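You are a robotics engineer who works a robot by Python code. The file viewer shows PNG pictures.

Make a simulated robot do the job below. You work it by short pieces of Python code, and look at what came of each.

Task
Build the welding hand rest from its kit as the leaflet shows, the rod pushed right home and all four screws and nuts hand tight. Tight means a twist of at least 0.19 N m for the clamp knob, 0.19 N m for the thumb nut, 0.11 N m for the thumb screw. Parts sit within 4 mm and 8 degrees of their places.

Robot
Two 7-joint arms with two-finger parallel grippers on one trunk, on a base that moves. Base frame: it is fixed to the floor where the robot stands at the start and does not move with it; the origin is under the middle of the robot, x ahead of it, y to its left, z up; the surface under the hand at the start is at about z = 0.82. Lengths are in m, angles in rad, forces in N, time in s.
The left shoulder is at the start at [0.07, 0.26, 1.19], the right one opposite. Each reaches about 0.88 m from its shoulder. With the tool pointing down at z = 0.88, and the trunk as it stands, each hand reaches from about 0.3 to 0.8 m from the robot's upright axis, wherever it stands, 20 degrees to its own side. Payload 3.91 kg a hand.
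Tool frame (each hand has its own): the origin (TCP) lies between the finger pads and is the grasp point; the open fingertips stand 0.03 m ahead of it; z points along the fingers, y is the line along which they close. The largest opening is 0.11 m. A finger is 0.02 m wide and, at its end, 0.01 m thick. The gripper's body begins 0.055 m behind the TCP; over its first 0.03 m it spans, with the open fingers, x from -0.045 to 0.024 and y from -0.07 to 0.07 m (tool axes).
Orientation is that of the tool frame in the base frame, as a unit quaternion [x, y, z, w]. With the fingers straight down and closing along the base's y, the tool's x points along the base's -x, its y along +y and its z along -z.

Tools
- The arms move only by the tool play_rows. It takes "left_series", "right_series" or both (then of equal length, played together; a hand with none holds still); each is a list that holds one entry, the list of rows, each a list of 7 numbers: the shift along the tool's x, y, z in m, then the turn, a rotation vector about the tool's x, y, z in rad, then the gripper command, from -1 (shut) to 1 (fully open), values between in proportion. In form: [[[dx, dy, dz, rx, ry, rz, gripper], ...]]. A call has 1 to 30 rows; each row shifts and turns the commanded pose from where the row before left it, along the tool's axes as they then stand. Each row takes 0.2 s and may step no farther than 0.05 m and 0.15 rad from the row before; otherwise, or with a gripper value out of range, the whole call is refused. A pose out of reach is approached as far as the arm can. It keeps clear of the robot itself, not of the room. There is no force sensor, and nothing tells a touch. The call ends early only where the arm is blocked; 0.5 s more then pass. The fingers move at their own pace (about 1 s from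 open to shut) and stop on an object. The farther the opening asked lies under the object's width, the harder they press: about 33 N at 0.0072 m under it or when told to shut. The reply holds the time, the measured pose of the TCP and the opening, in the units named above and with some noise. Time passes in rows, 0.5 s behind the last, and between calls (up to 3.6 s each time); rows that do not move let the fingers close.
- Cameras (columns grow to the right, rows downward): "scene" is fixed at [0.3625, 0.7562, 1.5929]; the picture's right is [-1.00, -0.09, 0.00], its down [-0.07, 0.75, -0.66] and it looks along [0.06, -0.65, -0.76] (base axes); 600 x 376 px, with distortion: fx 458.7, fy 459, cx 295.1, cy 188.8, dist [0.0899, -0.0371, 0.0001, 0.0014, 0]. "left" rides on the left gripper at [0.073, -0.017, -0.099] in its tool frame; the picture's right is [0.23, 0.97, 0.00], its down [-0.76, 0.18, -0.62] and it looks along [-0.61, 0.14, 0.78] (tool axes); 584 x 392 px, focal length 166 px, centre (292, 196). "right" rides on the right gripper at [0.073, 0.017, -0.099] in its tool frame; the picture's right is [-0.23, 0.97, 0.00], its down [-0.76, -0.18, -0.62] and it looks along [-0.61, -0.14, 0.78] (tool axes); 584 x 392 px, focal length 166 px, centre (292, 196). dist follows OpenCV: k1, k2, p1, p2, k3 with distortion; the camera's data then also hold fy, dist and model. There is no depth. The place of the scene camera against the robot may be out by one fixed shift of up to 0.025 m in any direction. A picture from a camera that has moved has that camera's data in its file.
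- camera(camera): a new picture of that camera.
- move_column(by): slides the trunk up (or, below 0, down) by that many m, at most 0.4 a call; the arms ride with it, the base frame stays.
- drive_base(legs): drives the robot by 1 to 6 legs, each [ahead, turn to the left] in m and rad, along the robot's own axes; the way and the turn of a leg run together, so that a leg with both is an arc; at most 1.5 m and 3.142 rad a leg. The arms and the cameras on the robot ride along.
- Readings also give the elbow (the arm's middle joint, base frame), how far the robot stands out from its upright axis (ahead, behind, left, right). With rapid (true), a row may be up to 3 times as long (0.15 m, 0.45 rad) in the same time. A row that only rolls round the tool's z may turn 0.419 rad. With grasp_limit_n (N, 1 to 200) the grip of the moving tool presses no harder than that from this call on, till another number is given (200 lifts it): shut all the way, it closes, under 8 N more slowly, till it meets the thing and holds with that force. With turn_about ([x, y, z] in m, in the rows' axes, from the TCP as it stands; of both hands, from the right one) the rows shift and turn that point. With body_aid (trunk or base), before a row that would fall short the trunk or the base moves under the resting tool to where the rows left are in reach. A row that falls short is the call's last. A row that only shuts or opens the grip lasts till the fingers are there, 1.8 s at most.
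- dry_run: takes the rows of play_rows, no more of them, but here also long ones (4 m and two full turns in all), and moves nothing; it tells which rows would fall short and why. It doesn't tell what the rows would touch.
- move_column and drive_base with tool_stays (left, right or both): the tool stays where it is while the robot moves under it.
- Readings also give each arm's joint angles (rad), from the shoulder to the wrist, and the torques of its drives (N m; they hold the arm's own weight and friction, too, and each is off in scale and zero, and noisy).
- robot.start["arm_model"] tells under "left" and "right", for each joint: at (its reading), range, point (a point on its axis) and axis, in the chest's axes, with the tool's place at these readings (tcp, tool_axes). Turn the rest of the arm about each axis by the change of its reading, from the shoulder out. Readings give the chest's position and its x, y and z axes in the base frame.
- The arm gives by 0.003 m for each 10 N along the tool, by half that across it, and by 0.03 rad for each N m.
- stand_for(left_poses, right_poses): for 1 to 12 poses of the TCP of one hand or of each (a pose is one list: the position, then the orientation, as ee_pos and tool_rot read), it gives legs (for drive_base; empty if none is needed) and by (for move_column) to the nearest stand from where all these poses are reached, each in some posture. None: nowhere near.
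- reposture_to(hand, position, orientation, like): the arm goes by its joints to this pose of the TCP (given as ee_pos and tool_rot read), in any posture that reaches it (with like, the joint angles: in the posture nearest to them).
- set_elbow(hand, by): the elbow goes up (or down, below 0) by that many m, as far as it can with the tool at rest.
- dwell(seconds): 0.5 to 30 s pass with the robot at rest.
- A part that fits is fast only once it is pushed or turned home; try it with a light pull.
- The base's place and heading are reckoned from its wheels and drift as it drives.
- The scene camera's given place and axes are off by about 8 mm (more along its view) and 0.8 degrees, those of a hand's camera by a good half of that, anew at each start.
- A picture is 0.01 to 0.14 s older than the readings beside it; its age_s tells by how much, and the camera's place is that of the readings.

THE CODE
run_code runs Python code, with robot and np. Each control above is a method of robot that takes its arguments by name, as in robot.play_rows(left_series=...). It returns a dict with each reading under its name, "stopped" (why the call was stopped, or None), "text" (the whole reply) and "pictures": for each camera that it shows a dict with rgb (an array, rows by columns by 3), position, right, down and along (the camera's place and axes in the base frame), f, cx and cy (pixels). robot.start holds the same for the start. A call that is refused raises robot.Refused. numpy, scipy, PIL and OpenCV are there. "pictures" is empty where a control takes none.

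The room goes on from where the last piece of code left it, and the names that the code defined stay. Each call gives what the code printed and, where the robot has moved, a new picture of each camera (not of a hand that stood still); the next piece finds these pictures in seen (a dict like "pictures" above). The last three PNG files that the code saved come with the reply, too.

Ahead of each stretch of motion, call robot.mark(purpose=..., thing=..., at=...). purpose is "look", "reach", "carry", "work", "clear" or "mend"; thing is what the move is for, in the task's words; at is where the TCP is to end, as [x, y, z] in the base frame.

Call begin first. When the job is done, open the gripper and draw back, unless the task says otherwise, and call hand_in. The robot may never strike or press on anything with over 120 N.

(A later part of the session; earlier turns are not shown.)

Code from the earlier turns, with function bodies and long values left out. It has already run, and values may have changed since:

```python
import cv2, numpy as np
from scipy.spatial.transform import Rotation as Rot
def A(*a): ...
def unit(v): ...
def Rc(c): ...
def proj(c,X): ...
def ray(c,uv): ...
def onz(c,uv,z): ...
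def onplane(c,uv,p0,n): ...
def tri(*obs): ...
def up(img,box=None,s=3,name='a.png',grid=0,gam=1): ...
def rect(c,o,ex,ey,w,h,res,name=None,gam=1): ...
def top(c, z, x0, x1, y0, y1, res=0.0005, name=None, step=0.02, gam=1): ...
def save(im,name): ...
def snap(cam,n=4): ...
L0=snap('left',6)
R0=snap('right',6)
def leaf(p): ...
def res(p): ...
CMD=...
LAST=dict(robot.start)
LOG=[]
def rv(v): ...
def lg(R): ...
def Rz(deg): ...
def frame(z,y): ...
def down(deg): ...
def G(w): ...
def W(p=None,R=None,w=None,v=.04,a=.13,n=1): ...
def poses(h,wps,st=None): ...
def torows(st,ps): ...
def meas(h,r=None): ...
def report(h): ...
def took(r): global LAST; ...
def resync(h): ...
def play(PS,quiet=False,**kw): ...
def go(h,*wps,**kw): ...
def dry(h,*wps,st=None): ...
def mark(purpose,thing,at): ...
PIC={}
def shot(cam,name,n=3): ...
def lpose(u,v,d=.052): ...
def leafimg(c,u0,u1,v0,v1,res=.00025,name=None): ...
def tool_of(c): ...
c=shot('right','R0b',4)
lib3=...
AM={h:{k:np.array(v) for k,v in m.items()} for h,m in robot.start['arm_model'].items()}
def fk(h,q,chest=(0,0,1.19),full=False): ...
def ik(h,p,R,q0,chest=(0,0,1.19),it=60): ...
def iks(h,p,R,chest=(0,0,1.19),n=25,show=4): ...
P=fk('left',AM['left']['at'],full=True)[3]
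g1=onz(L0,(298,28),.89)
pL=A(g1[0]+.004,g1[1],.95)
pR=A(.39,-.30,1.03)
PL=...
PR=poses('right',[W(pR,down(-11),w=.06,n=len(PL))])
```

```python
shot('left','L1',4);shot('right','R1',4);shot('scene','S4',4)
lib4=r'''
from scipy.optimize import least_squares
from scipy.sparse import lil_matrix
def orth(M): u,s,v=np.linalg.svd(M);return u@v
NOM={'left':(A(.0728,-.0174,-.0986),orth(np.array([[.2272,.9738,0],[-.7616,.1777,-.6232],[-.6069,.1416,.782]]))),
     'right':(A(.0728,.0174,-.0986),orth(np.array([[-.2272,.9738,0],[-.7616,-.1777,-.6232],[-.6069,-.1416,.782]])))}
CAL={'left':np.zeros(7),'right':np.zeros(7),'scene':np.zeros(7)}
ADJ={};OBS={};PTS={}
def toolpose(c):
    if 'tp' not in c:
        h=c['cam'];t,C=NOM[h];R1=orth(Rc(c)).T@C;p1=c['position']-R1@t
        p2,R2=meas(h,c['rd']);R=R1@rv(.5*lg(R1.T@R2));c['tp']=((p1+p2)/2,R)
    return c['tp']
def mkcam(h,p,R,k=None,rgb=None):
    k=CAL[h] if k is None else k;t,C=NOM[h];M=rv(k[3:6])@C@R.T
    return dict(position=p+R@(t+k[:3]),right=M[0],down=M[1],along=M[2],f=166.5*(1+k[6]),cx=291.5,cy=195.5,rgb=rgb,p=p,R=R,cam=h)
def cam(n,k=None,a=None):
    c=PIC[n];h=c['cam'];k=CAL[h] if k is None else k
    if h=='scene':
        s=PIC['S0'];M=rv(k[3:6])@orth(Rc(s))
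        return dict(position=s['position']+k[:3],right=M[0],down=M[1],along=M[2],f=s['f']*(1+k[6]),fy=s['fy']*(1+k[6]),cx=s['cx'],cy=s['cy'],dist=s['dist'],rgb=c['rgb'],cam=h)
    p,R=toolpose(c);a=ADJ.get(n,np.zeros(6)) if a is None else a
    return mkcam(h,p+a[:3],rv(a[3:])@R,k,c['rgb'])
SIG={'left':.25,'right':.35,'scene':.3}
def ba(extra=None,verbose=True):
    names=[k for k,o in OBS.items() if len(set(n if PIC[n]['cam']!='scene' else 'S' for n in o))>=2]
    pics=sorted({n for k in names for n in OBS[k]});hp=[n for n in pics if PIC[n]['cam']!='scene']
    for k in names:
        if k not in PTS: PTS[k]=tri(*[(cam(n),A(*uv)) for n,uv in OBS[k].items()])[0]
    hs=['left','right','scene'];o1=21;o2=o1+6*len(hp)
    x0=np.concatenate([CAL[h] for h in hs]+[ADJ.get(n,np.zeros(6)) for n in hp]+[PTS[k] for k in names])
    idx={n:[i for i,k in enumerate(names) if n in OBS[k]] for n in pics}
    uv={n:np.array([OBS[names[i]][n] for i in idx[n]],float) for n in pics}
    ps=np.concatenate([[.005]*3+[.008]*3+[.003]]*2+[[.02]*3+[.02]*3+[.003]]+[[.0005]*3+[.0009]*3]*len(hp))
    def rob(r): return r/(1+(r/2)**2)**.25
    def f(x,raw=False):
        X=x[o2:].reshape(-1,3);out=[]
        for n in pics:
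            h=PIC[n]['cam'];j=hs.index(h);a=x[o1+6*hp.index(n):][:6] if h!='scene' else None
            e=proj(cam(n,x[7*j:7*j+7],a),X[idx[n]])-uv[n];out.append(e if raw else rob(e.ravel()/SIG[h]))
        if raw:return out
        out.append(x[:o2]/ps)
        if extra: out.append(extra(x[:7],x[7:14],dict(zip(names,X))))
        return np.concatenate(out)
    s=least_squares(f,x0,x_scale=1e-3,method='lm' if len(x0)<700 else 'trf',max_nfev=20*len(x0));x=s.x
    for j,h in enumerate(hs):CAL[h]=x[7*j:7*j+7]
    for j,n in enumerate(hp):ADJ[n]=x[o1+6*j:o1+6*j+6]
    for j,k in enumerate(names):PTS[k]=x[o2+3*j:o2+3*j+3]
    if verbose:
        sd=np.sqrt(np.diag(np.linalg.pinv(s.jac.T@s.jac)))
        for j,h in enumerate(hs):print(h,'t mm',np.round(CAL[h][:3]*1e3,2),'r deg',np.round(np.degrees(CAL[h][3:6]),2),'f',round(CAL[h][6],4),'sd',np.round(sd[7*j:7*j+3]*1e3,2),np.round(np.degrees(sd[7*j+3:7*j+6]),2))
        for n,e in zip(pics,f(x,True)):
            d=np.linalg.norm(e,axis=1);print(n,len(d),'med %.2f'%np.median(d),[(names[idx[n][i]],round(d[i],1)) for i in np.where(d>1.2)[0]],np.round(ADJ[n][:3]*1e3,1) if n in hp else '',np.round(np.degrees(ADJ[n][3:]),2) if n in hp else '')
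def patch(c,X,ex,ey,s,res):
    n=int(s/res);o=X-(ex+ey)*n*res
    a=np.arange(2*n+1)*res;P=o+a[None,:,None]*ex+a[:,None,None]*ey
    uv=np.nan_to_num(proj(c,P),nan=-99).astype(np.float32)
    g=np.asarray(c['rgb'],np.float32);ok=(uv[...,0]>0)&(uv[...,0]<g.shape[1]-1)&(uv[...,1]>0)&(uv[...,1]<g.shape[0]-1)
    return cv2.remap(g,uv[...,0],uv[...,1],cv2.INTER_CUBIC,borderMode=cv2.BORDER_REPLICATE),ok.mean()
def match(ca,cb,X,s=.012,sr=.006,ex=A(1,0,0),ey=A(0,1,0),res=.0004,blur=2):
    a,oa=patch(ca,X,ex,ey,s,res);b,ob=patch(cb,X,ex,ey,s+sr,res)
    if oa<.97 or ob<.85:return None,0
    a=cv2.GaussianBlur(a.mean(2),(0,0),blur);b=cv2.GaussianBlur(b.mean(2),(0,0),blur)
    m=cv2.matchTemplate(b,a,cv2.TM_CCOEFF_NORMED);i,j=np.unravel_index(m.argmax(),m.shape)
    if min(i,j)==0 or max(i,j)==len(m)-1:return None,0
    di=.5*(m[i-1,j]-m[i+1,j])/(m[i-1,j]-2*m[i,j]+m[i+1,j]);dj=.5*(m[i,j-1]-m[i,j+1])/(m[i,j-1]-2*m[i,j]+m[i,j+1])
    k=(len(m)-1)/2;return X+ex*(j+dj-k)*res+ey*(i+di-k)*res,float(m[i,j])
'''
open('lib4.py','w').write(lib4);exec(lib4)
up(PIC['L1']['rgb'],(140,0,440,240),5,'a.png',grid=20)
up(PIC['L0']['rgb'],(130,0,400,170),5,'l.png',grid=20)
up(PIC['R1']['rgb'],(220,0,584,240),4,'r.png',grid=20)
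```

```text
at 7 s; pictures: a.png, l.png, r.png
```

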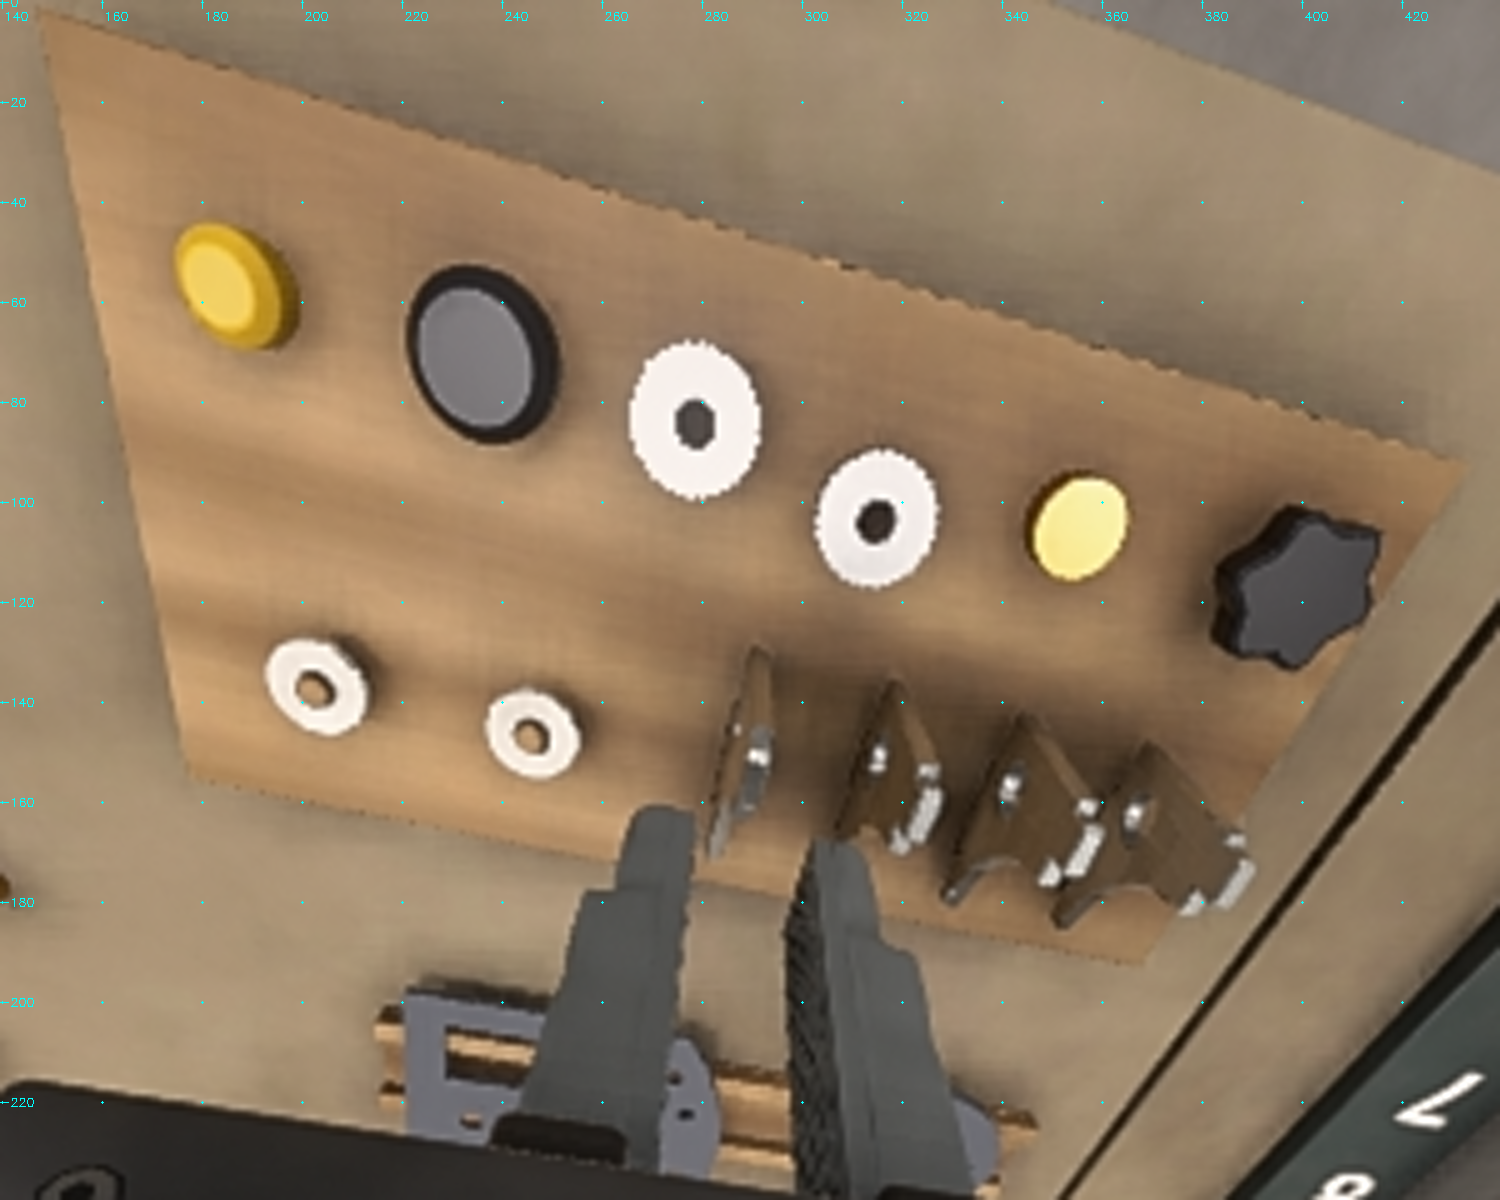

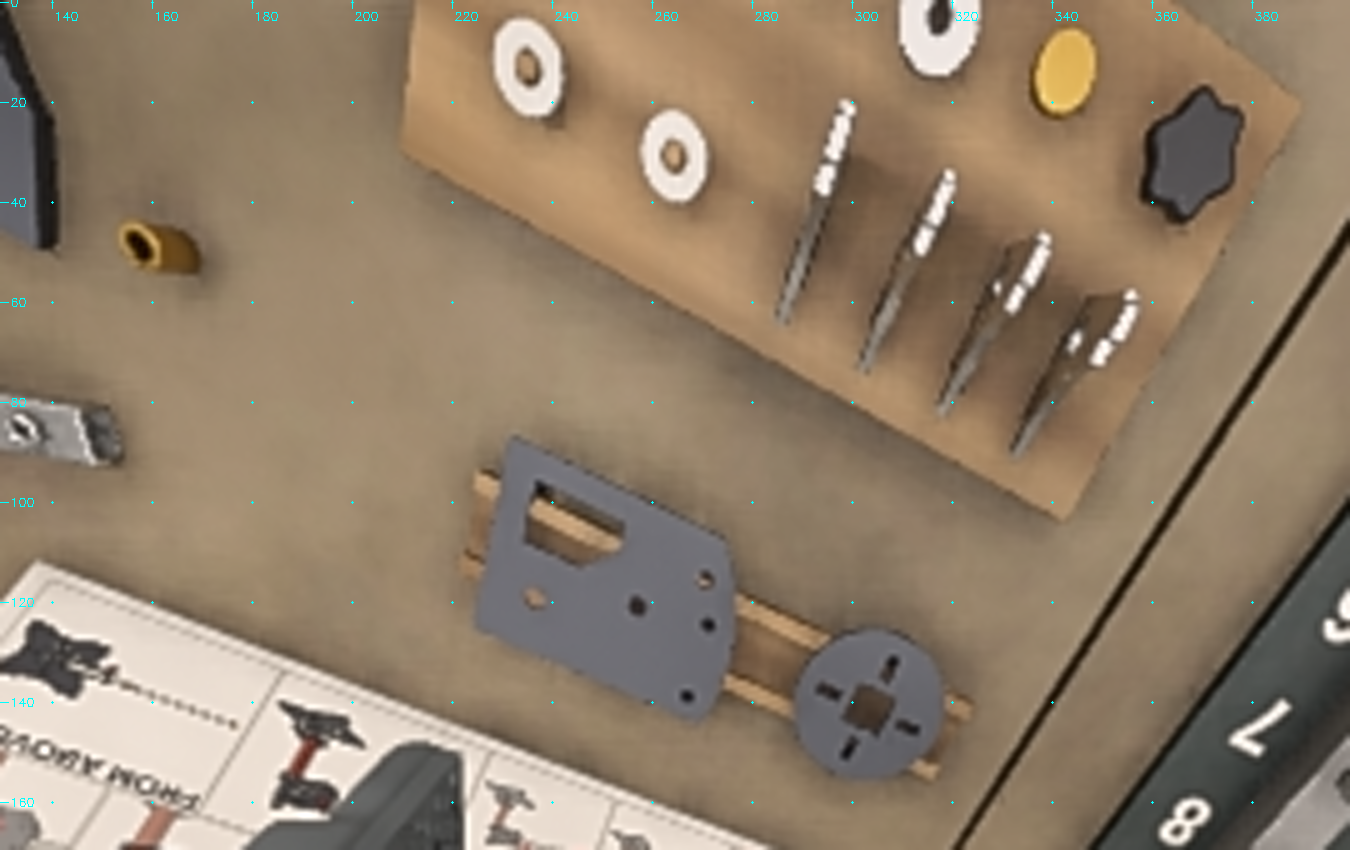

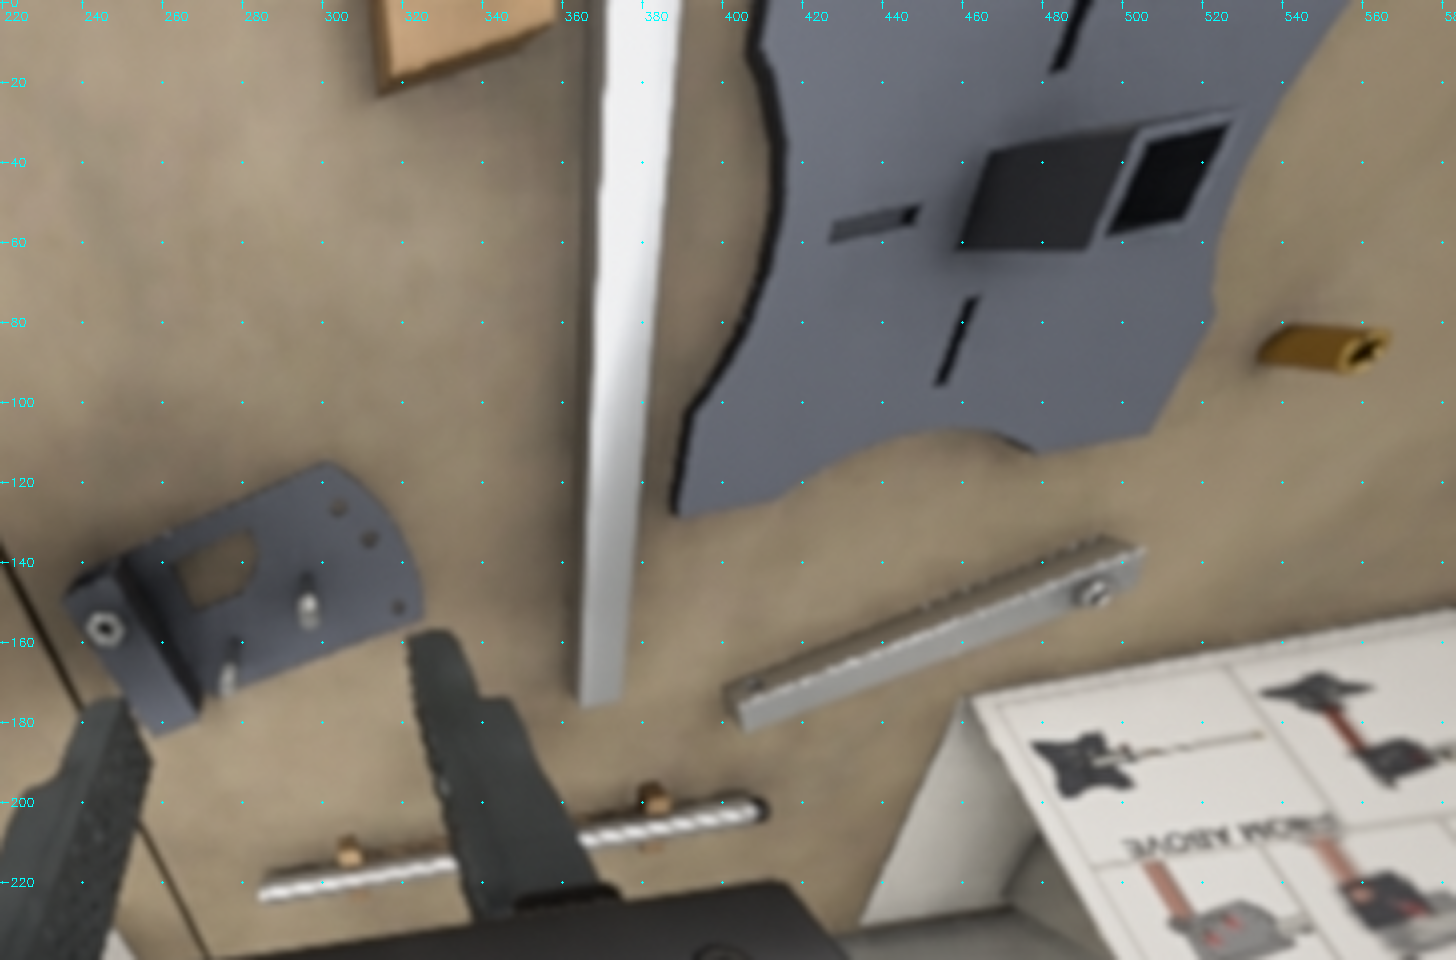

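```python
def ob(n,**k):
    for a,uv in k.items(): OBS.setdefault(a,{})[n]=A(*uv)
ob('L1',W1=(202.5,136.5),W2=(245.7,145.8),N1=(278.3,83.5),N2=(314.4,103.2),TS=(355.2,104.8),tip=(182.3,56.5),cap=(234.2,70.5),tFR=(177,154.5),tFL=(368,192),tNL=(433,92))
ob('L0',W1=(235.2,12.8),W2=(264.2,30.6),TS=(342.5,13.3),tFR=(209,29.5),tFL=(341.7,103.3),tNL=(389.3,20),cpiv=(236.3,119),cmid=(257,120.7),ch1=(266.8,138.5),ch2=(271,124.3),ch3=(270.4,115.3),disc=(303.2,140.7),sp=(157,47.7),lBR=(137,111.6),lBL=(300.5,175.8),lTR=(28.5,242.5),aboss=(134.3,85))
ob('S2',W2=(271.8,228),N1=(303.6,246.9),N2=(293.8,263.6),TS=(291.2,286.7),tip=(315,212),cap=(309.3,229.5),tFL=(217.3,314.5),tNL=(295.5,336),cpiv=(197.5,208),cmid=(196,227.3),ch1=(174,238),ch2=(192,241.3),ch3=(202.2,240.4),disc=(169.3,279.3),hboss=(310,40.3),hh1=(285.3,73.6),hh2=(298.5,74.6),hh3=(305.6,73),red=(249.3,29.3),pin=(354.4,79.3))
ob('S0',lBR=(203,134.7),lBL=(110,288.3),lTR=(112.6,23),sp=(252.2,158),sock=(300,115.8),W1=(279.5,208.7),aboss=(225.3,137.5))
ob('R0',W1=(441,99.3),W2=(467.3,98),N1=(512,49),N2=(532.3,53.7),TS=(557,46.3),disc=(487,159.5),cmid=(438.5,161.7),sock=(317,122.8),lBR=(334,192.5),lBL=(475.5,188),red=(238.3,217.8),hboss=(171,155),pin=(214,68.5))
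ob('R1',sock=(511.7,43.8),sp=(560,87),lBR=(460.3,172.8),hboss=(245.7,156.2),hh1=(319,151.2),hh2=(311.8,134),hh3=(304,126.3),aboss=(493,147.8))
ba()
for k,v in PTS.items():print(k,v)
```

```text
left t mm [-1.2   1.38  0.47] r deg [-0.4  -0.18  0.21] f -0.0004 sd [3.1  3.08 3.6 ] [0.21 0.27 0.17]
right t mm [ 0.77  0.16 -0.51] r deg [ 0.11 -0.04 -0.1 ] f -0.001 sd [3.41 3.2  3.64] [0.24 0.24 0.18]
scene t mm [-11.97   6.76  -1.47] r deg [ 1.25 -0.24  0.38] f -0.0005 sd [4.73 4.51 5.19] [0.25 0.25 0.23]
L0 17 med 0.13 [] [-0.1 -0.   0.1] [0.01 0.01 0.01]
L1 10 med 0.10 [] [ 0.2  0.  -0.1] [-0.01 -0.   -0.01]
R0 13 med 0.25 [] [0. 0. 0.] [-0.    0.   -0.01]
R1 8 med 0.10 [] [-0. -0. -0.] [ 0.   -0.01  0.01]
S0 7 med 0.13 []  
S2 20 med 0.12 []  
W1 [0.4264 0.2064 0.8522]
W2 [0.4358 0.2555 0.8528]
N1 [0.3706 0.2956 0.8575]
N2 [0.3856 0.3323 0.8578]
TS [0.3862 0.3764 0.8508]
tip [0.3543 0.2102 0.855 ]
cap [0.3624 0.2552 0.8574]
tFR [0.456  0.1597 0.8408]
tFL [0.5083 0.4343 0.8405]
tNL [0.3723 0.4599 0.8409]
cpiv [0.595  0.2104 0.8387]
cmid [0.5879 0.2568 0.837 ]
ch1 [0.6243 0.2851 0.8365]
ch2 [0.588  0.29   0.8374]
ch3 [0.5692 0.2855 0.8363]
disc [0.6082 0.3747 0.8389]
sp [0.5027 0.0694 0.8486]
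lBR [ 0.6353 -0.0167  0.826 ]
lBL [0.7122 0.3963 0.8302]
lTR [ 0.777  -0.0366  1.0908]
aboss [0.5749 0.0094 0.847 ]
hboss [ 0.4062 -0.3946  0.8533]
hh1 [ 0.4641 -0.2738  0.8254]
hh2 [ 0.4282 -0.2753  0.8237]
hh3 [ 0.4097 -0.2832  0.8246]
red [ 0.55   -0.2561  0.9611]
pin [ 0.2808 -0.2008  0.8743]
sock [ 0.4053 -0.0421  0.8833]
at 7 s; pictures: none, as the robot has not moved
```

```python
BL,BR_,TR_=PTS['lBL'],PTS['lBR'],PTS['lTR']
lrt=unit(BR_-BL);lup=TR_-BR_;lup=unit(lup-lrt*(lup@lrt));ln=np.cross(lrt,lup)
cs={n:cam(n) for n in ['Lf1','Lf2','Lf3','L0','L1','S0','S3','S4','R0','R1']}
cand=[]
for i in range(6):
    u=.007+.0678*i
    cand+=[('Lf1',u+.008,.259),('Lf2',u+.008,.171),('Lf1',u+.036,.212),('Lf2',u+.04,.125)]
cand+=[('Lf3',.014,.083),('Lf3',.082,.083),('Lf3',.15,.083),('Lf3',.05,.035),('Lf3',.123,.048),('Lf3',.19,.048),('Lf3',.19,.027),('Lf3',.275,.063),('Lf3',.283,.03),('Lf3',.325,.084),('L0',.39,.04)]
for j,(ref,u,v) in enumerate(cand):
    X=lpose(u,v,0);o={ref:proj(cs[ref],X)}
    for n,c in cs.items():
        if n==ref or (n in('S0','S3') and 'S4' in o):continue
        Y,sc=match(cs[ref],c,X,.011,.007,lrt,lup,blur=2.5 if n[0]=='L' else 3.5)
        if sc>.9:o[n]=proj(c,Y)
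    if sum(n[0]=='S' for n in o)>1:
        for n in('S0','S3'):
            if sum(m[0]=='S' for m in o)>1:o.pop(n,None)
    if len(o)>=3: OBS['lf%d'%j]=o
print({k:list(o) for k,o in OBS.items() if k[:2]=='lf'})
ba()
```

```text
{'lf0': ['Lf1', 'Lf2', 'R0'], 'lf1': ['Lf2', 'Lf3', 'R0'], 'lf3': ['Lf2', 'Lf3', 'L0', 'S4', 'R0'], 'lf5': ['Lf2', 'L0', 'S4', 'R0'], 'lf6': ['Lf1', 'Lf2', 'S4'], 'lf7': ['Lf2', 'L0', 'S4'], 'lf9': ['Lf2', 'Lf3', 'L0', 'S4'], 'lf10': ['Lf1', 'Lf2', 'Lf3', 'S4'], 'lf11': ['Lf2', 'Lf3', 'L0', 'S4'], 'lf12': ['Lf1', 'Lf2', 'S4'], 'lf13': ['Lf2', 'Lf3', 'S4'], 'lf14': ['Lf1', 'Lf2', 'Lf3', 'S4'], 'lf16': ['Lf1', 'Lf2', 'S4'], 'lf19': ['Lf2', 'Lf3', 'L0', 'S4', 'R1'], 'lf20': ['Lf1', 'L0', 'S4'], 'lf21': ['Lf2', 'L0', 'S4', 'R1'], 'lf22': ['Lf1', 'Lf2', 'L0', 'S4'], 'lf23': ['Lf2', 'Lf3', 'L0', 'S4', 'R1'], 'lf24': ['Lf3', 'L0', 'S4'], 'lf25': ['Lf3', 'L0', 'S4'], 'lf26': ['Lf3', 'L0', 'S4'], 'lf27': ['Lf3', 'L0', 'S4', 'R0'], 'lf28': ['Lf3', 'L0', 'S4', 'R0'], 'lf29': ['Lf3', 'L0', 'S4'], 'lf30': ['Lf3', 'L0', 'S4'], 'lf31': ['Lf3', 'L0', 'S4', 'R1'], 'lf32': ['Lf3', 'L0', 'S4', 'R1'], 'lf33': ['Lf3', 'L0', 'S4', 'R1'], 'lf34': ['L0', 'S4', 'R0', 'R1']}
left t mm [0.98 1.96 2.41] r deg [-0.17 -0.32  0.23] f -0.0 sd [0.83 2.55 0.82] [0.14 0.08 0.08]
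right t mm [1.18 3.03 0.99] r deg [0.15 0.02 0.08] f -0.0003 sd [1.23 2.68 1.37] [0.17 0.12 0.11]
scene t mm [-13.85  11.05   1.45] r deg [ 1.29 -0.2   0.48] f 0.0004 sd [2.12 3.56 2.24] [0.11 0.14 0.13]
L0 38 med 0.10 [] [-0.2 -0.2  0.2] [ 0.02  0.02 -0.01]
L1 10 med 0.11 [] [ 0.2  0.1 -0.3] [-0.02 -0.01  0.  ]
Lf1 8 med 0.04 [] [ 0.4 -0.1 -0.1] [ 0.   -0.   -0.01]
Lf2 17 med 0.07 [] [-0.1  0.1  0. ] [-0.03  0.01  0.02]
Lf3 19 med 0.05 [] [-0.2  0.1  0.2] [ 0.01 -0.02 -0.01]
R0 20 med 0.25 [] [-0.1 -0.1  0. ] [-0.01 -0.   -0.01]
R1 15 med 0.10 [] [ 0.1  0.1 -0. ] [0.   0.   0.01]
S0 7 med 0.15 []  
S2 20 med 0.14 []  
S4 27 med 0.11 []
at 7 s; pictures: none, as the robot has not moved
```

```python
def tiles(items,name,cols=3):
    ims=[up(PIC[n]['rgb'] if isinstance(n,str) else n,b,s,None,grid=g,gam=gm) for n,b,s,g,gm in items]
    h=max(i.shape[0] for i in ims);w=max(i.shape[1] for i in ims);rows=-(-len(ims)//cols)
    o=np.zeros((rows*h,cols*w,3),np.uint8)
    for k,i in enumerate(ims):o[k//cols*h:k//cols*h+i.shape[0],k%cols*w:k%cols*w+i.shape[1]]=i
    save(o,name)
tiles([('Lf1',(175,140,230,195),9,10,.8),('Lf1',(335,170,390,225),9,10,.8),('L1',(245,150,300,205),9,10,.8),('L1',(285,155,340,210),9,10,.8),('Lf3',(175,140,230,195),9,10,.8),('Lf3',(335,170,390,225),9,10,.8)],'a.png')
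tiles([('R0',(185,170,240,225),9,10,.8),('R0',(345,140,400,195),9,10,.8),('R1',(215,165,270,220),9,10,.8),('R1',(310,145,365,200),9,10,.8)],'b.png',2)
```

```text
at 7 s; pictures: a.png, b.png
```

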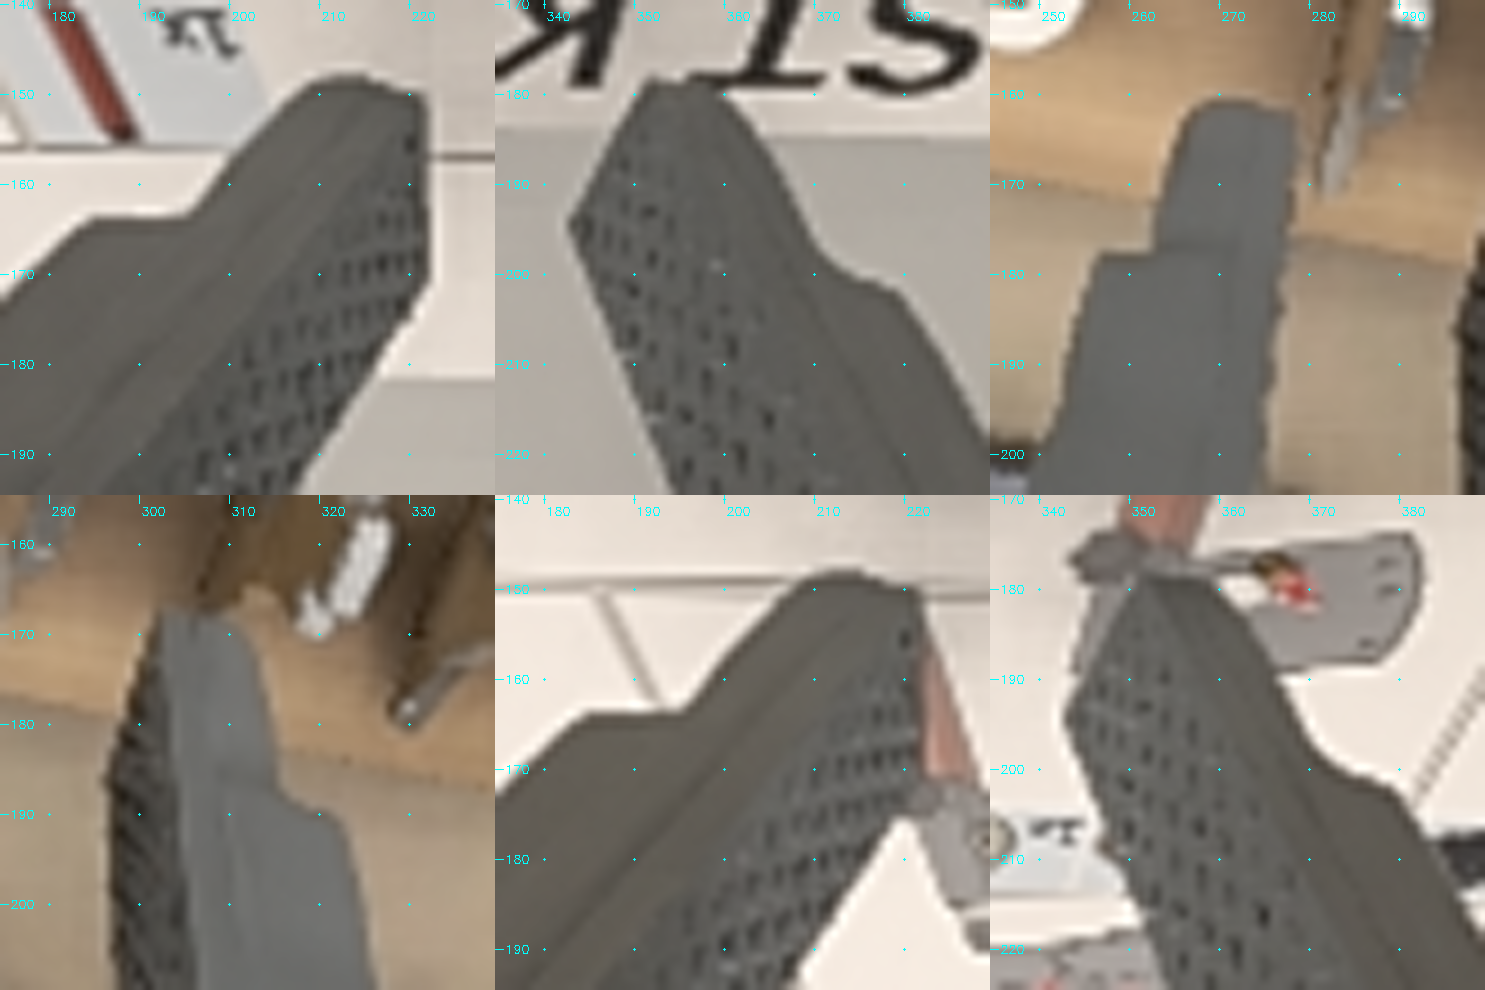

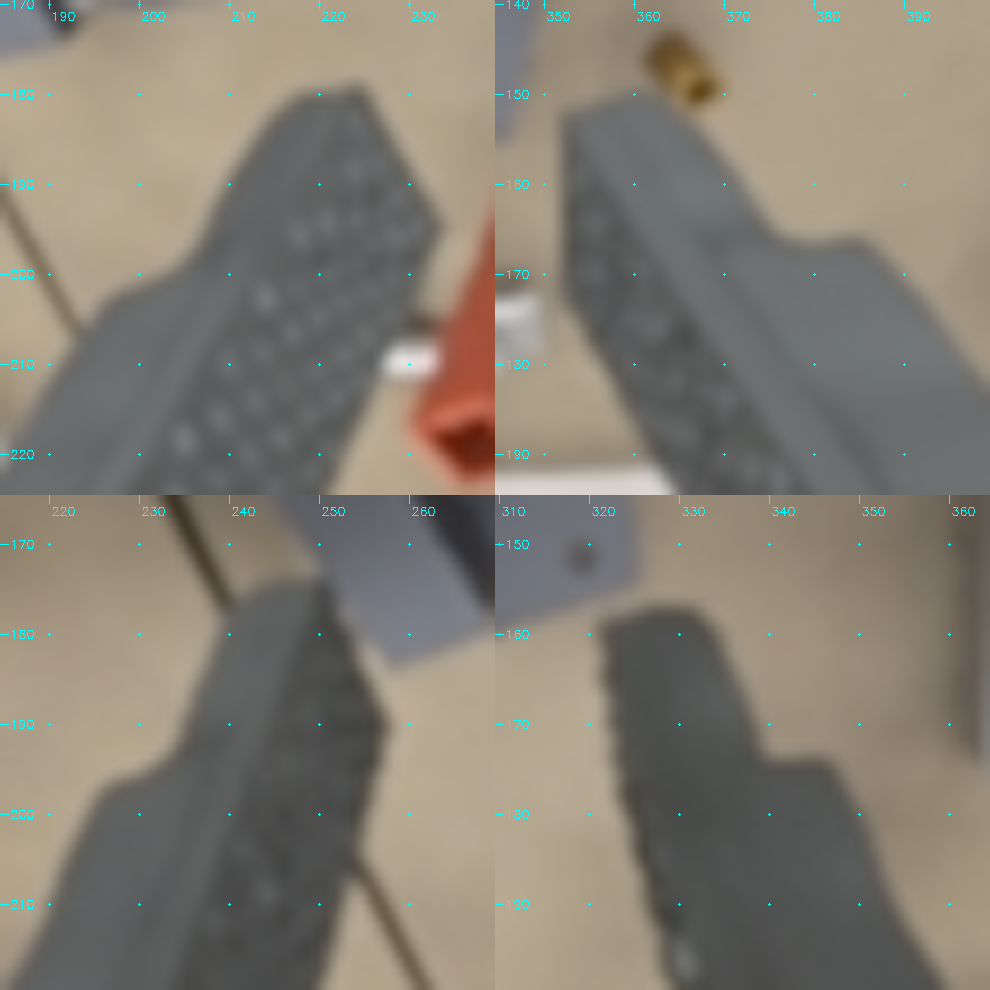

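```python
lib4=lib4.replace("+[PTS[k] for k in names])","+[PTS[k] for k in names]+[XP])").replace("X=x[o2:].reshape(-1,3);out=[]","X=x[o2:len(x)-len(XP)].reshape(-1,3);out=[]").replace("extra(x[:7],x[7:14],dict(zip(names,X)))","extra(x[:7],x[7:14],dict(zip(names,X)),x[len(x)-len(XP):])").replace("    if verbose:\n","    XP[:]=x[len(x)-len(XP):]\n    if verbose:\n")
open('lib4.py','w').write(lib4)
exec(lib4[lib4.index('def ba('):lib4.index('def patch(')])
XP=A(.01,0,.03,.011,.014,.008)
FO=[('left',.11,-1,'n',221.8,150),('left',.11,-1,'f',222.2,171.5),('left',.11,-1,'s',184.3,163.8),('left',.11,1,'n',351.3,178.2),('left',.11,1,'f',342.5,194),('left',.11,1,'s',379,202),
('left',.0185,-1,'n',278.2,162),('left',.0185,-1,'s',256.3,177.8),('left',.0185,1,'n',302.3,167.3),('left',.0185,1,'f',296.2,185.5),('left',.0185,1,'s',322.2,190.6),
('right',.11,-1,'n',224.8,179),('right',.11,-1,'f',233.7,195),('right',.11,-1,'s',196.7,203),('right',.11,1,'n',352,152),('right',.11,1,'f',352,172.3),('right',.11,1,'s',385.3,166),
('right',.0602,-1,'n',250.5,174),('right',.0602,-1,'f',257.8,190.3),('right',.0602,-1,'s',226.2,197.3),('right',.0602,1,'n',321,158.8),('right',.0602,1,'s',346.7,174)]
def fing(kl,kr,P,xp):
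    C={'left':mkcam('left',np.zeros(3),np.eye(3),kl),'right':mkcam('right',np.zeros(3),np.eye(3),kr)};out=[]
    for h,g,s,t,u,v in FO:
        X={'n':A(xp[0],s*(g/2+xp[1]),xp[2]),'f':A(-xp[0],s*(g/2+xp[1]),xp[2]),'s':A(xp[3],s*(g/2+xp[4]),xp[5])}[t]
        out.append((proj(C[h],X)-(u,v))/.35)
    out.append((xp[:3]-(.01,0,.03))/(.001,.0005,.001))
    return np.concatenate(out)
ba(fing);print(XP,np.round(fing(CAL['left'],CAL['right'],None,XP)*.35,1))
for k,v in PTS.items():
    if k[:2]!='lf':print(k,v)
```

```text
left t mm [1.79 2.56 2.27] r deg [-0.17 -0.31  0.19] f 0.0005 sd [0.38 0.19 0.6 ] [0.12 0.07 0.06]
right t mm [3.22 4.3  1.47] r deg [ 0.22  0.07 -0.05] f 0.001 sd [0.42 0.24 0.67] [0.12 0.08 0.05]
scene t mm [-12.99  11.73   2.42] r deg [ 1.36 -0.29  0.47] f -0.0002 sd [1.92 2.17 2.11] [0.1  0.12 0.1 ]
L0 38 med 0.11 [] [0.1 0.  0.2] [0.04 0.03 0.  ]
L1 10 med 0.13 [] [ 0.2  0.4 -0.4] [-0.01 -0.01  0.01]
Lf1 8 med 0.05 [] [ 0.2 -0.3  0. ] [ 0.   -0.   -0.02]
Lf2 17 med 0.08 [] [-0.3 -0.   0.1] [-0.03  0.01  0.01]
Lf3 19 med 0.05 [] [-0.4  0.1  0.2] [ 0.   -0.02 -0.02]
R0 20 med 0.24 [] [ 0.1 -0.1  0.1] [-0.01 -0.01  0.02]
R1 15 med 0.10 [] [ 0.1 -0.  -0.1] [-0.01  0.01  0.01]
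S0 7 med 0.12 []  
S2 20 med 0.12 []  
S4 27 med 0.11 []  
[ 0.0096  0.0009  0.0293  0.0098  0.0144 -0.    ] [-0.3  0.1 -0.3 -0.7  0.3 -0.   0.2 -0.3  0.   0.4 -0.  -0.1  0.2  0.3  0.   0.  -0.4  0.   0.1 -0.1 -0.   0.1 -0.2 -0.1  0.2  0.1 -0.1 -0.2 -0.2
  0.3 -0.   0.   0.2  0.4  0.  -0.5  0.3  0.1 -0.1 -0.2 -0.1 -0.1  0.1 -0.1 -0.2  0.6 -0.2]
W1 [0.425  0.2089 0.8497]
W2 [0.4343 0.258  0.8502]
N1 [0.3688 0.298  0.8547]
N2 [0.3839 0.335  0.8548]
TS [0.3846 0.3794 0.8476]
tip [0.3527 0.2133 0.8538]
cap [0.3606 0.2577 0.855 ]
tFR [0.4549 0.1621 0.838 ]
tFL [0.5073 0.4379 0.8377]
tNL [0.3705 0.4634 0.8376]
cpiv [0.5944 0.2129 0.8357]
cmid [0.5871 0.2596 0.8342]
ch1 [0.6242 0.2878 0.833 ]
ch2 [0.5875 0.2927 0.8341]
ch3 [0.5686 0.2882 0.833 ]
disc [0.6076 0.3779 0.8356]
sp [0.5016 0.0721 0.8462]
lBR [ 0.6346 -0.0139  0.8237]
lBL [0.7126 0.4    0.8266]
lTR [ 0.7815 -0.0418  1.0855]
aboss [0.5739 0.0122 0.8446]
hboss [ 0.4044 -0.3898  0.854 ]
hh1 [ 0.4625 -0.2703  0.8249]
hh2 [ 0.4267 -0.2718  0.8234]
hh3 [ 0.4081 -0.2796  0.8244]
red [ 0.5491 -0.2528  0.9609]
pin [ 0.2793 -0.1968  0.875 ]
sock [ 0.4038 -0.0397  0.8819]
at 7 s; pictures: none, as the robot has not moved
```

```python
def T(**o):
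    X,e=tri(*[(cam(n),A(*uv)) for n,uv in o.items()]);return X,e
GT=[T(L0=a,L1=b,S2=c) for a,b,c in[((297,27.5),(289.8,157.5),(273.8,237.7)),((317,41),(324.8,162.5),(267.7,253.7)),((335.5,53.5),(356.2,169),(261.2,270.7)),((353,64.5),(386.7,176.5),(254.7,288.7))]]
for g in GT:print(g)
GT=[g[0] for g in GT]
Z=A(0,0,1)
def dirs(deg): a=np.radians(deg);return A(np.cos(a),np.sin(a),0),A(-np.sin(a),np.cos(a),0)
tf,tl=dirs(-10.76)
def view(c,o,ex,ey,ax,ay,res=.0002,step=.01,gam=1,lab=None):
    # ex to the right, ey up; ax, ay ranges in m about o
    if isinstance(c,str): lab=lab or c;c=cam(c)
    o=np.array(o,float);im=rect(c,o+ex*ax[0]+ey*ay[1],ex,-ey,ax[1]-ax[0],ay[1]-ay[0],res,gam=gam)
    if step:
        xs=np.arange(np.ceil(ax[0]/step-1e-9),ax[1]/step)*step;ys=np.arange(np.ceil(ay[0]/step-1e-9),ay[1]/step+1e-6)*step
        for x in xs:
            cv2.putText(im,'%.0f'%(x*1e3+0),(int((x-ax[0])/res)-8,im.shape[0]-4),0,.38,(0,255,255),1)
            for y in ys: cv2.circle(im,(int(round((x-ax[0])/res)),int(round((ay[1]-y)/res))),2 if abs(x)+abs(y)<1e-9 else 1,(0,255,255),-1)
        for y in ys: cv2.putText(im,'%.0f'%(y*1e3+0),(1,int((ay[1]-y)/res)+4),0,.38,(0,255,255),1)
    if lab: cv2.putText(im,lab,(30,14),0,.5,(255,0,255),1)
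    return im
def mosaic(ims,name,cols=3):
    h=max(i.shape[0] for i in ims)+3;w=max(i.shape[1] for i in ims)+3;cols=min(cols,len(ims));rows=-(-len(ims)//cols)
    o=np.zeros((rows*h,cols*w,3),np.uint8)
    for k,i in enumerate(ims):o[k//cols*h:k//cols*h+i.shape[0],k%cols*w:k%cols*w+i.shape[1]]=i
    save(o,name)
ims=[view(n,GT[3]+tl*s*.002,tf,Z,(-.025,.07),(-.07,.01)) for n,s in(('S2',1),('L1',-1),('R0',-1))]+[view('R0',GT[0]-tl*.002,tf,Z,(-.025,.07),(-.07,.01))]
ims+=[view('Lf1',lpose(.133,.26,0),lrt,lup,(-.0125,.0125),(-.012,.012),.00006,0),view('Lf1',lpose(.108,.225,0),lrt,lup,(-.02,.02),(-.016,.016),.00009,0)]
mosaic(ims,'a.png')
bc=A(.4038,-.0397,.83)
mosaic([view(n,bc,-tl,tf,(-.1,.1),(-.1,.1),.0004) for n in('R0','R1','S0')],'b.png')
mosaic([view(n,GT[0],-tl,tf,(-.125,.025),(-.03,.03),.0002) for n in('L0','L1')],'c.png')
```

```text
(array([0.4235, 0.3114, 0.8983]), [array([-0.1, -0.4]), array([ 0.3, -0.4]), array([-0.4, -0.1])])
(array([0.4298, 0.3456, 0.8965]), [array([ 0.2, -0.9]), array([-0.8,  0.9]), array([-0.1,  0.4])])
(array([0.4367, 0.3796, 0.8954]), [array([ 0.3, -0.9]), array([-0.9,  1. ]), array([-0.1,  0.5])])
(array([0.4431, 0.4138, 0.8963]), [array([ 0.7, -0.7]), array([-1.1,  0.4]), array([-0.3,  0.1])])
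at 7 s; pictures: a.png, b.png, c.png
```

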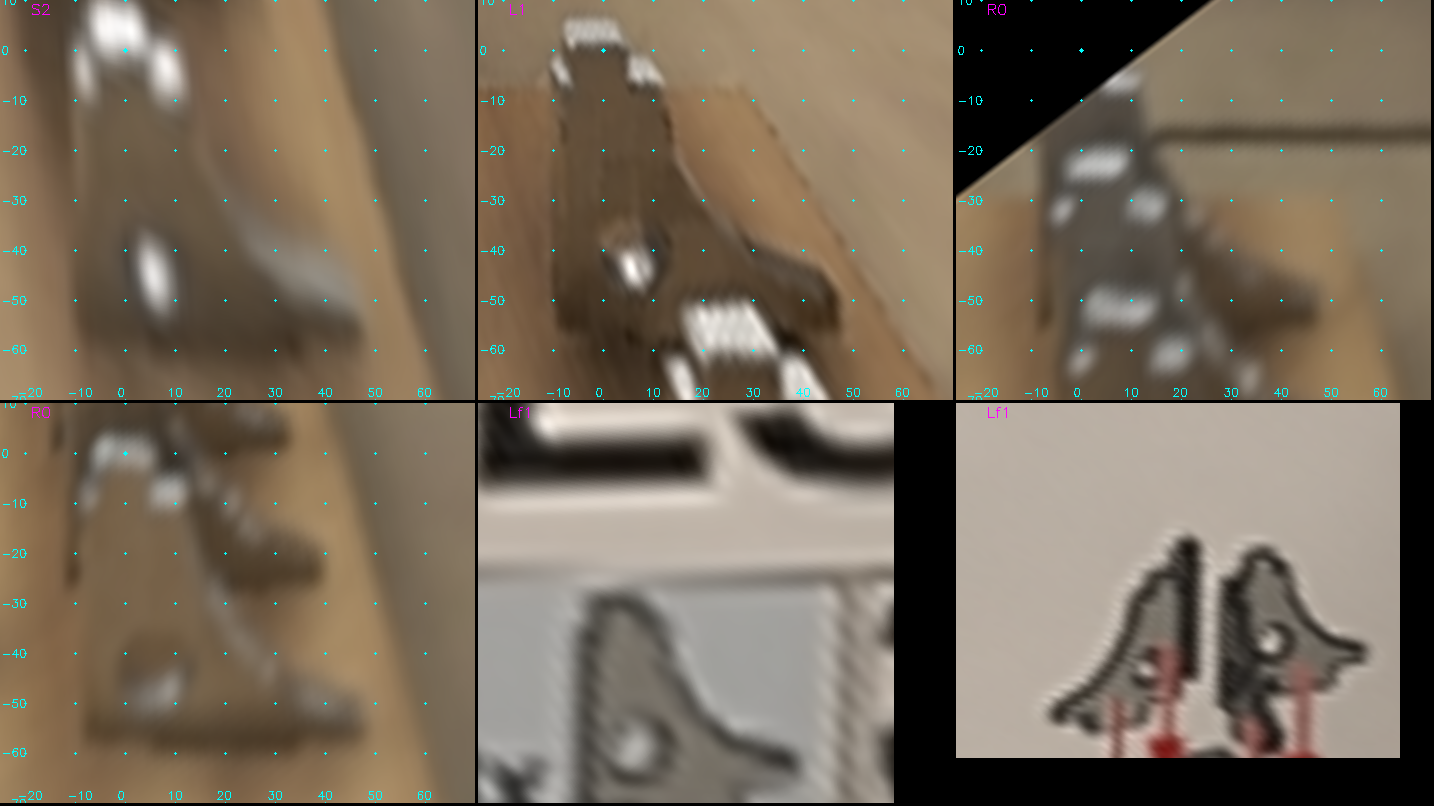

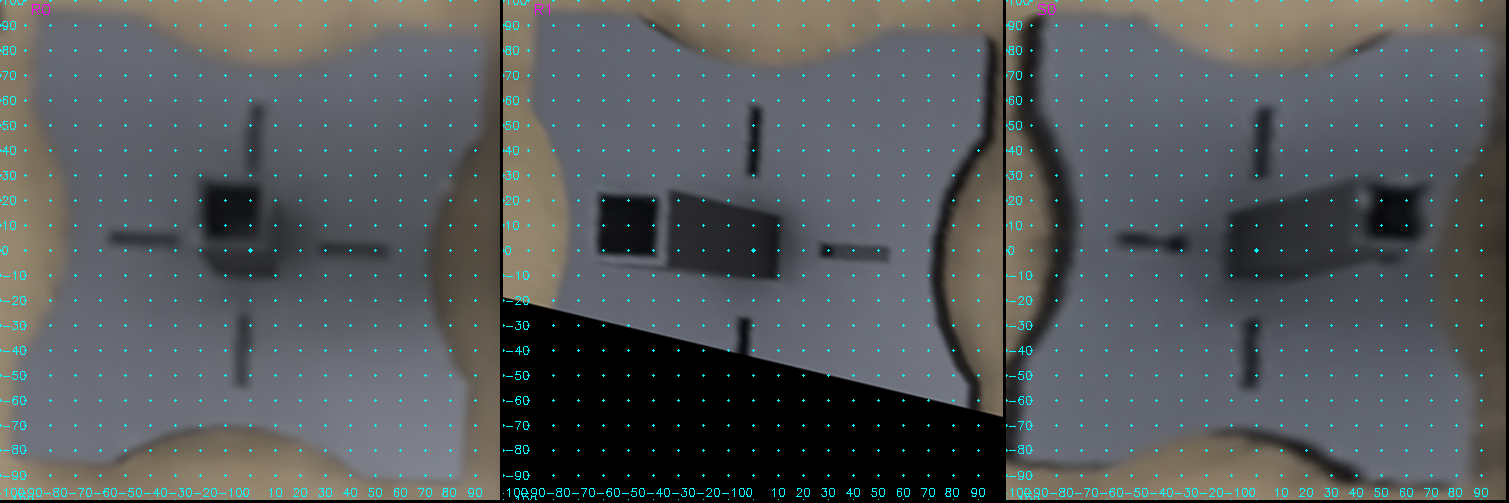

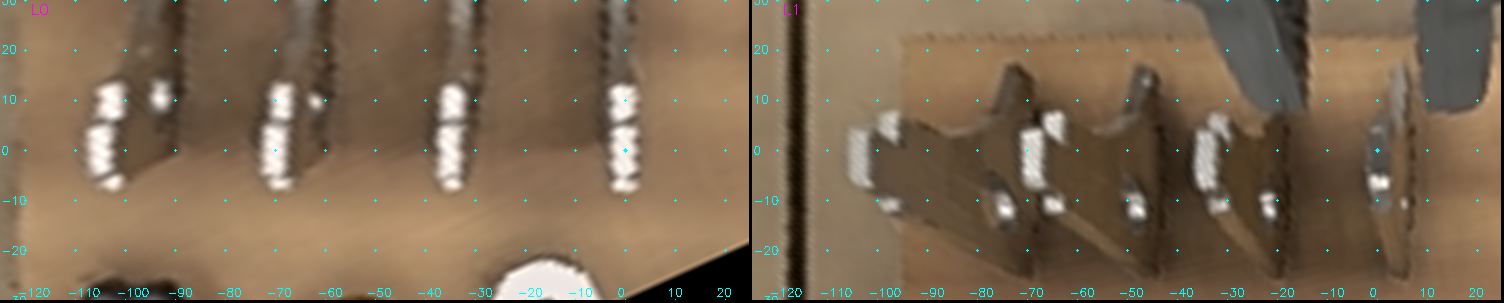

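```python
def sync(n):
    c=cam(n);h=c['cam'];print('sync',h,np.round((c['p']-CMD[h]['p'])*1e3,1),np.round(np.degrees(lg(c['R']@CMD[h]['R'].T)),2));CMD[h]['p']=c['p'].copy();CMD[h]['R']=c['R'].copy()
sync('L1');sync('R1')
pg=GT[0]+tf*.005;pg[2]=.9005
mark('reach','gusset',pg)
go('left',W(pg+Z*.03,down(-10.76),v=.015),W(pg,v=.01))
shot('left','L2')
go('left',W(w=0))
shot('left','L3')
mosaic([up(PIC[n]['rgb'],(240,110,350,210),6,None,grid=10) for n in('L2','L3')],'a.png')
```

```text
sync left [-0.8  0.   0.3] [ 0.32 -0.21  0.07]
sync right [-0.9  0.  -2.3] [ 0.23 -0.29 -0.06]
left t=8.8 p [0.4296 0.3104 0.8995] dp mm [ 1.1 -0.1 -1. ] dR deg [-0.08  0.35 -0.15] gap 0.0185 q [ 1.87  0.79 -2.12  2.16 -1.18 -0.    2.69] tq [16.99, -2.92, 6.06, -1.82, 0.47, -0.37, -0.07] ch 1.1902
left t=9.6 p [0.4302 0.31   0.9004] dp mm [ 1.7 -0.5 -0.1] dR deg [-0.2   0.36 -0.02] gap 0.0047 q [ 1.86  0.79 -2.12  2.16 -1.18 -0.    2.69] tq [17.34, -2.72, 4.83, -2.0, 0.23, -0.37, -0.17] ch 1.1902
at 10 s; pictures: scene, left, a.png
```

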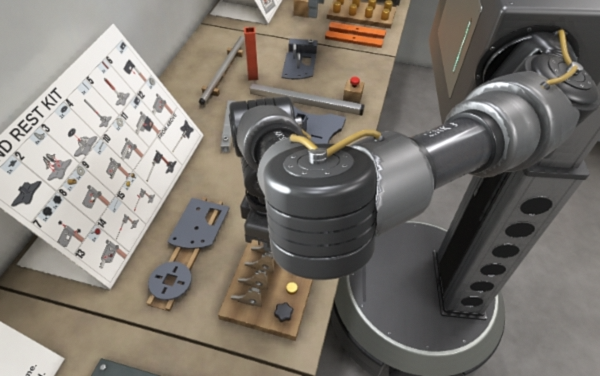

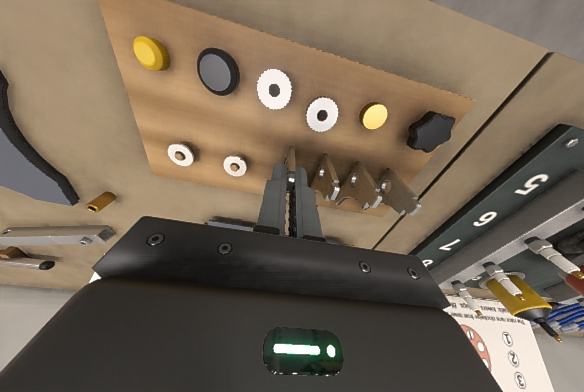

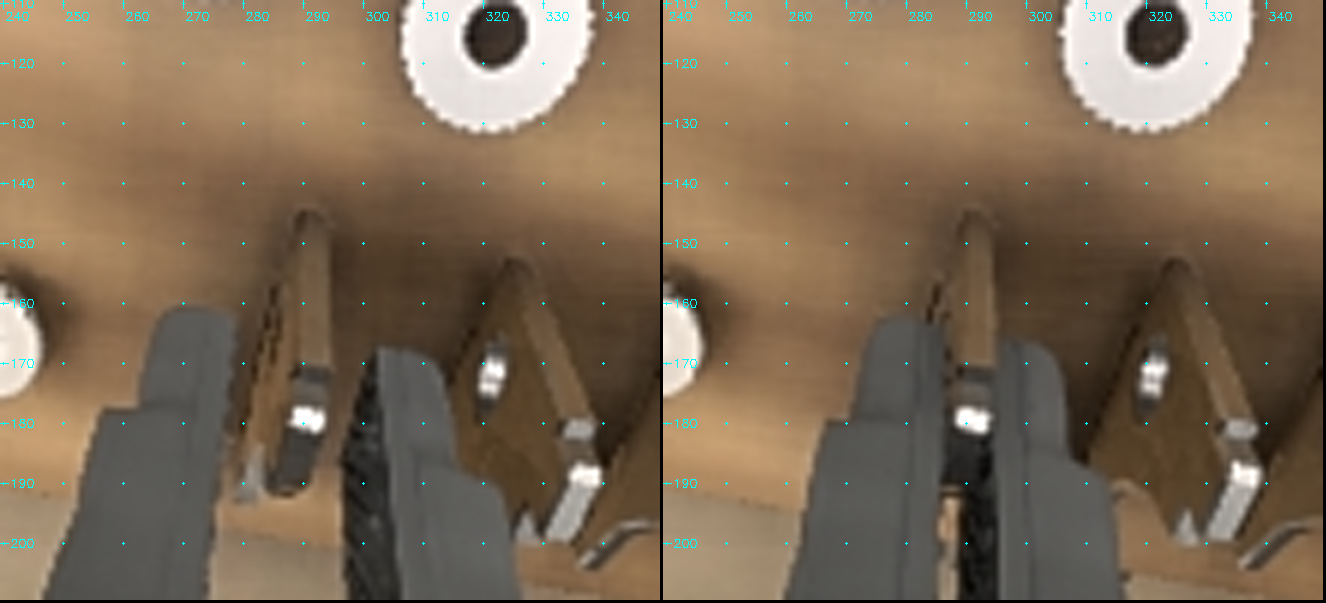

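```python
LM={}
def addlm(k,ref,s=.012,X=None,ex=A(1,0,0),ey=A(0,1,0)): LM[k]=dict(X=np.array(PTS[k] if X is None else X,float),ref=ref,s=s,ex=ex,ey=ey)
def reloc(n,keys=None,thr=.85,add=True,sr=.005):
    c=cam(n);X=[];U=[];ks=[]
    for k in (keys or LM):
        m=LM[k]
        if m['ref']==n: continue
        X0=PTS.get(k,m['X']);cr=cam(m['ref'])
        if k in OBS and m['ref'] in OBS[k]: X0=onplane(cr,OBS[k][m['ref']],X0,np.cross(m['ex'],m['ey']))
        Y,sc=match(cr,c,X0,m['s'],sr,m['ex'],m['ey'])
        if sc>thr:
            X.append(PTS.get(k,m['X']));U.append(proj(c,Y));ks.append(k)
            if add:
                OBS.setdefault(k,{}).setdefault(m['ref'],proj(cr,X0));OBS[k][n]=U[-1]
    if not X: print('no landmarks');return
    X=np.array(X);U=np.array(U)
    def f(a): return np.r_[((proj(cam(n,None,a),X)-U)/.3).ravel(),a/([.0006]*3+[.001]*3)]
    s=least_squares(f,np.zeros(6),x_scale=1e-3,loss='soft_l1',f_scale=2);ADJ[n]=s.x
    print('reloc',n,np.round(s.x[:3]*1e3,1),np.round(np.degrees(s.x[3:]),2),{k:round(float(e),1) for k,e in zip(ks,np.linalg.norm(s.fun[:-6].reshape(-1,2)*.3,axis=1))})
for k,s in(('W1',.012),('W2',.012),('N1',.014),('N2',.014),('TS',.011)):addlm(k,'L1',s)
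reloc('L2');reloc('L3')
c=cam('L3')
def intool(c,X): return c['R'].T@(X-c['p'])
for uv,z in(((291,177.8),.8965),((288.7,191.3),.8965),((291.5,170.7),.8895),((291.3,145),.841)):
    X=onz(c,uv,z);print(np.round(intool(c,X)*1e3,1),np.round([(X-GT[0])@tf*1e3,(X-GT[0])@tl*1e3],1))
print('GT in tool',intool(c,GT[0]),np.degrees(lg(c['R']@down(-10.76).T)))
byaw=-14.0;bf,bl=dirs(byaw);bc=A(.4038,-.0397,.83)+tl*.0012+tf*.0015;print(bc)
p0=CMD['left']['p'].copy();ph=bc-bf*.030;ph[2]=.912
mark('carry','gusset',ph)
go('left',W(p0+Z*.02,v=.01),W(p0+A(0,-.03,.065),down(-30),v=.03),W((.40,.10,.975),down(-112),a=.145),W(ph+Z*.055,down(byaw+180),a=.145),W(ph,v=.02))
shot('left','L4');shot('right','R2');shot('scene','S5');
```

```text
reloc L2 [ 0.7 -0.4 -0.6] [-0.01 -0.01  0.  ] {'W1': 0.2, 'W2': 0.3, 'N1': 0.0, 'N2': 0.2, 'TS': 0.4}
reloc L3 [-0.1  0.8 -1. ] [ 0.   -0.    0.01] {'W1': 0.2, 'W2': 0.3, 'N1': 0.1, 'N2': 0.2, 'TS': 0.3}
[13.6 -0.4  2.7] [-6.8  0.2]
[1.8 0.7 2.7] [5.1 1.2]
[15.3 -0.4  9.7] [-8.5  0.1]
[15.4 -0.5 58.2] [-8.8 -0.2]
GT in tool [ 0.0069 -0.0005  0.0009] [-0.247   0.3477 -0.1175]
[ 0.4055 -0.0388  0.83  ]
left t=15.7 p [ 0.3774 -0.03    0.9111] dp mm [ 1.   1.5 -0.9] dR deg [-0.43  0.28 -0.14] gap 0.0044 q [ 1.89 -0.16 -1.99  1.95 -1.01  0.13  0.26] tq [17.57, 3.95, 5.15, -2.89, 0.5, -0.31, -0.19] ch 1.1919
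at 16 s; pictures: scene, left
```

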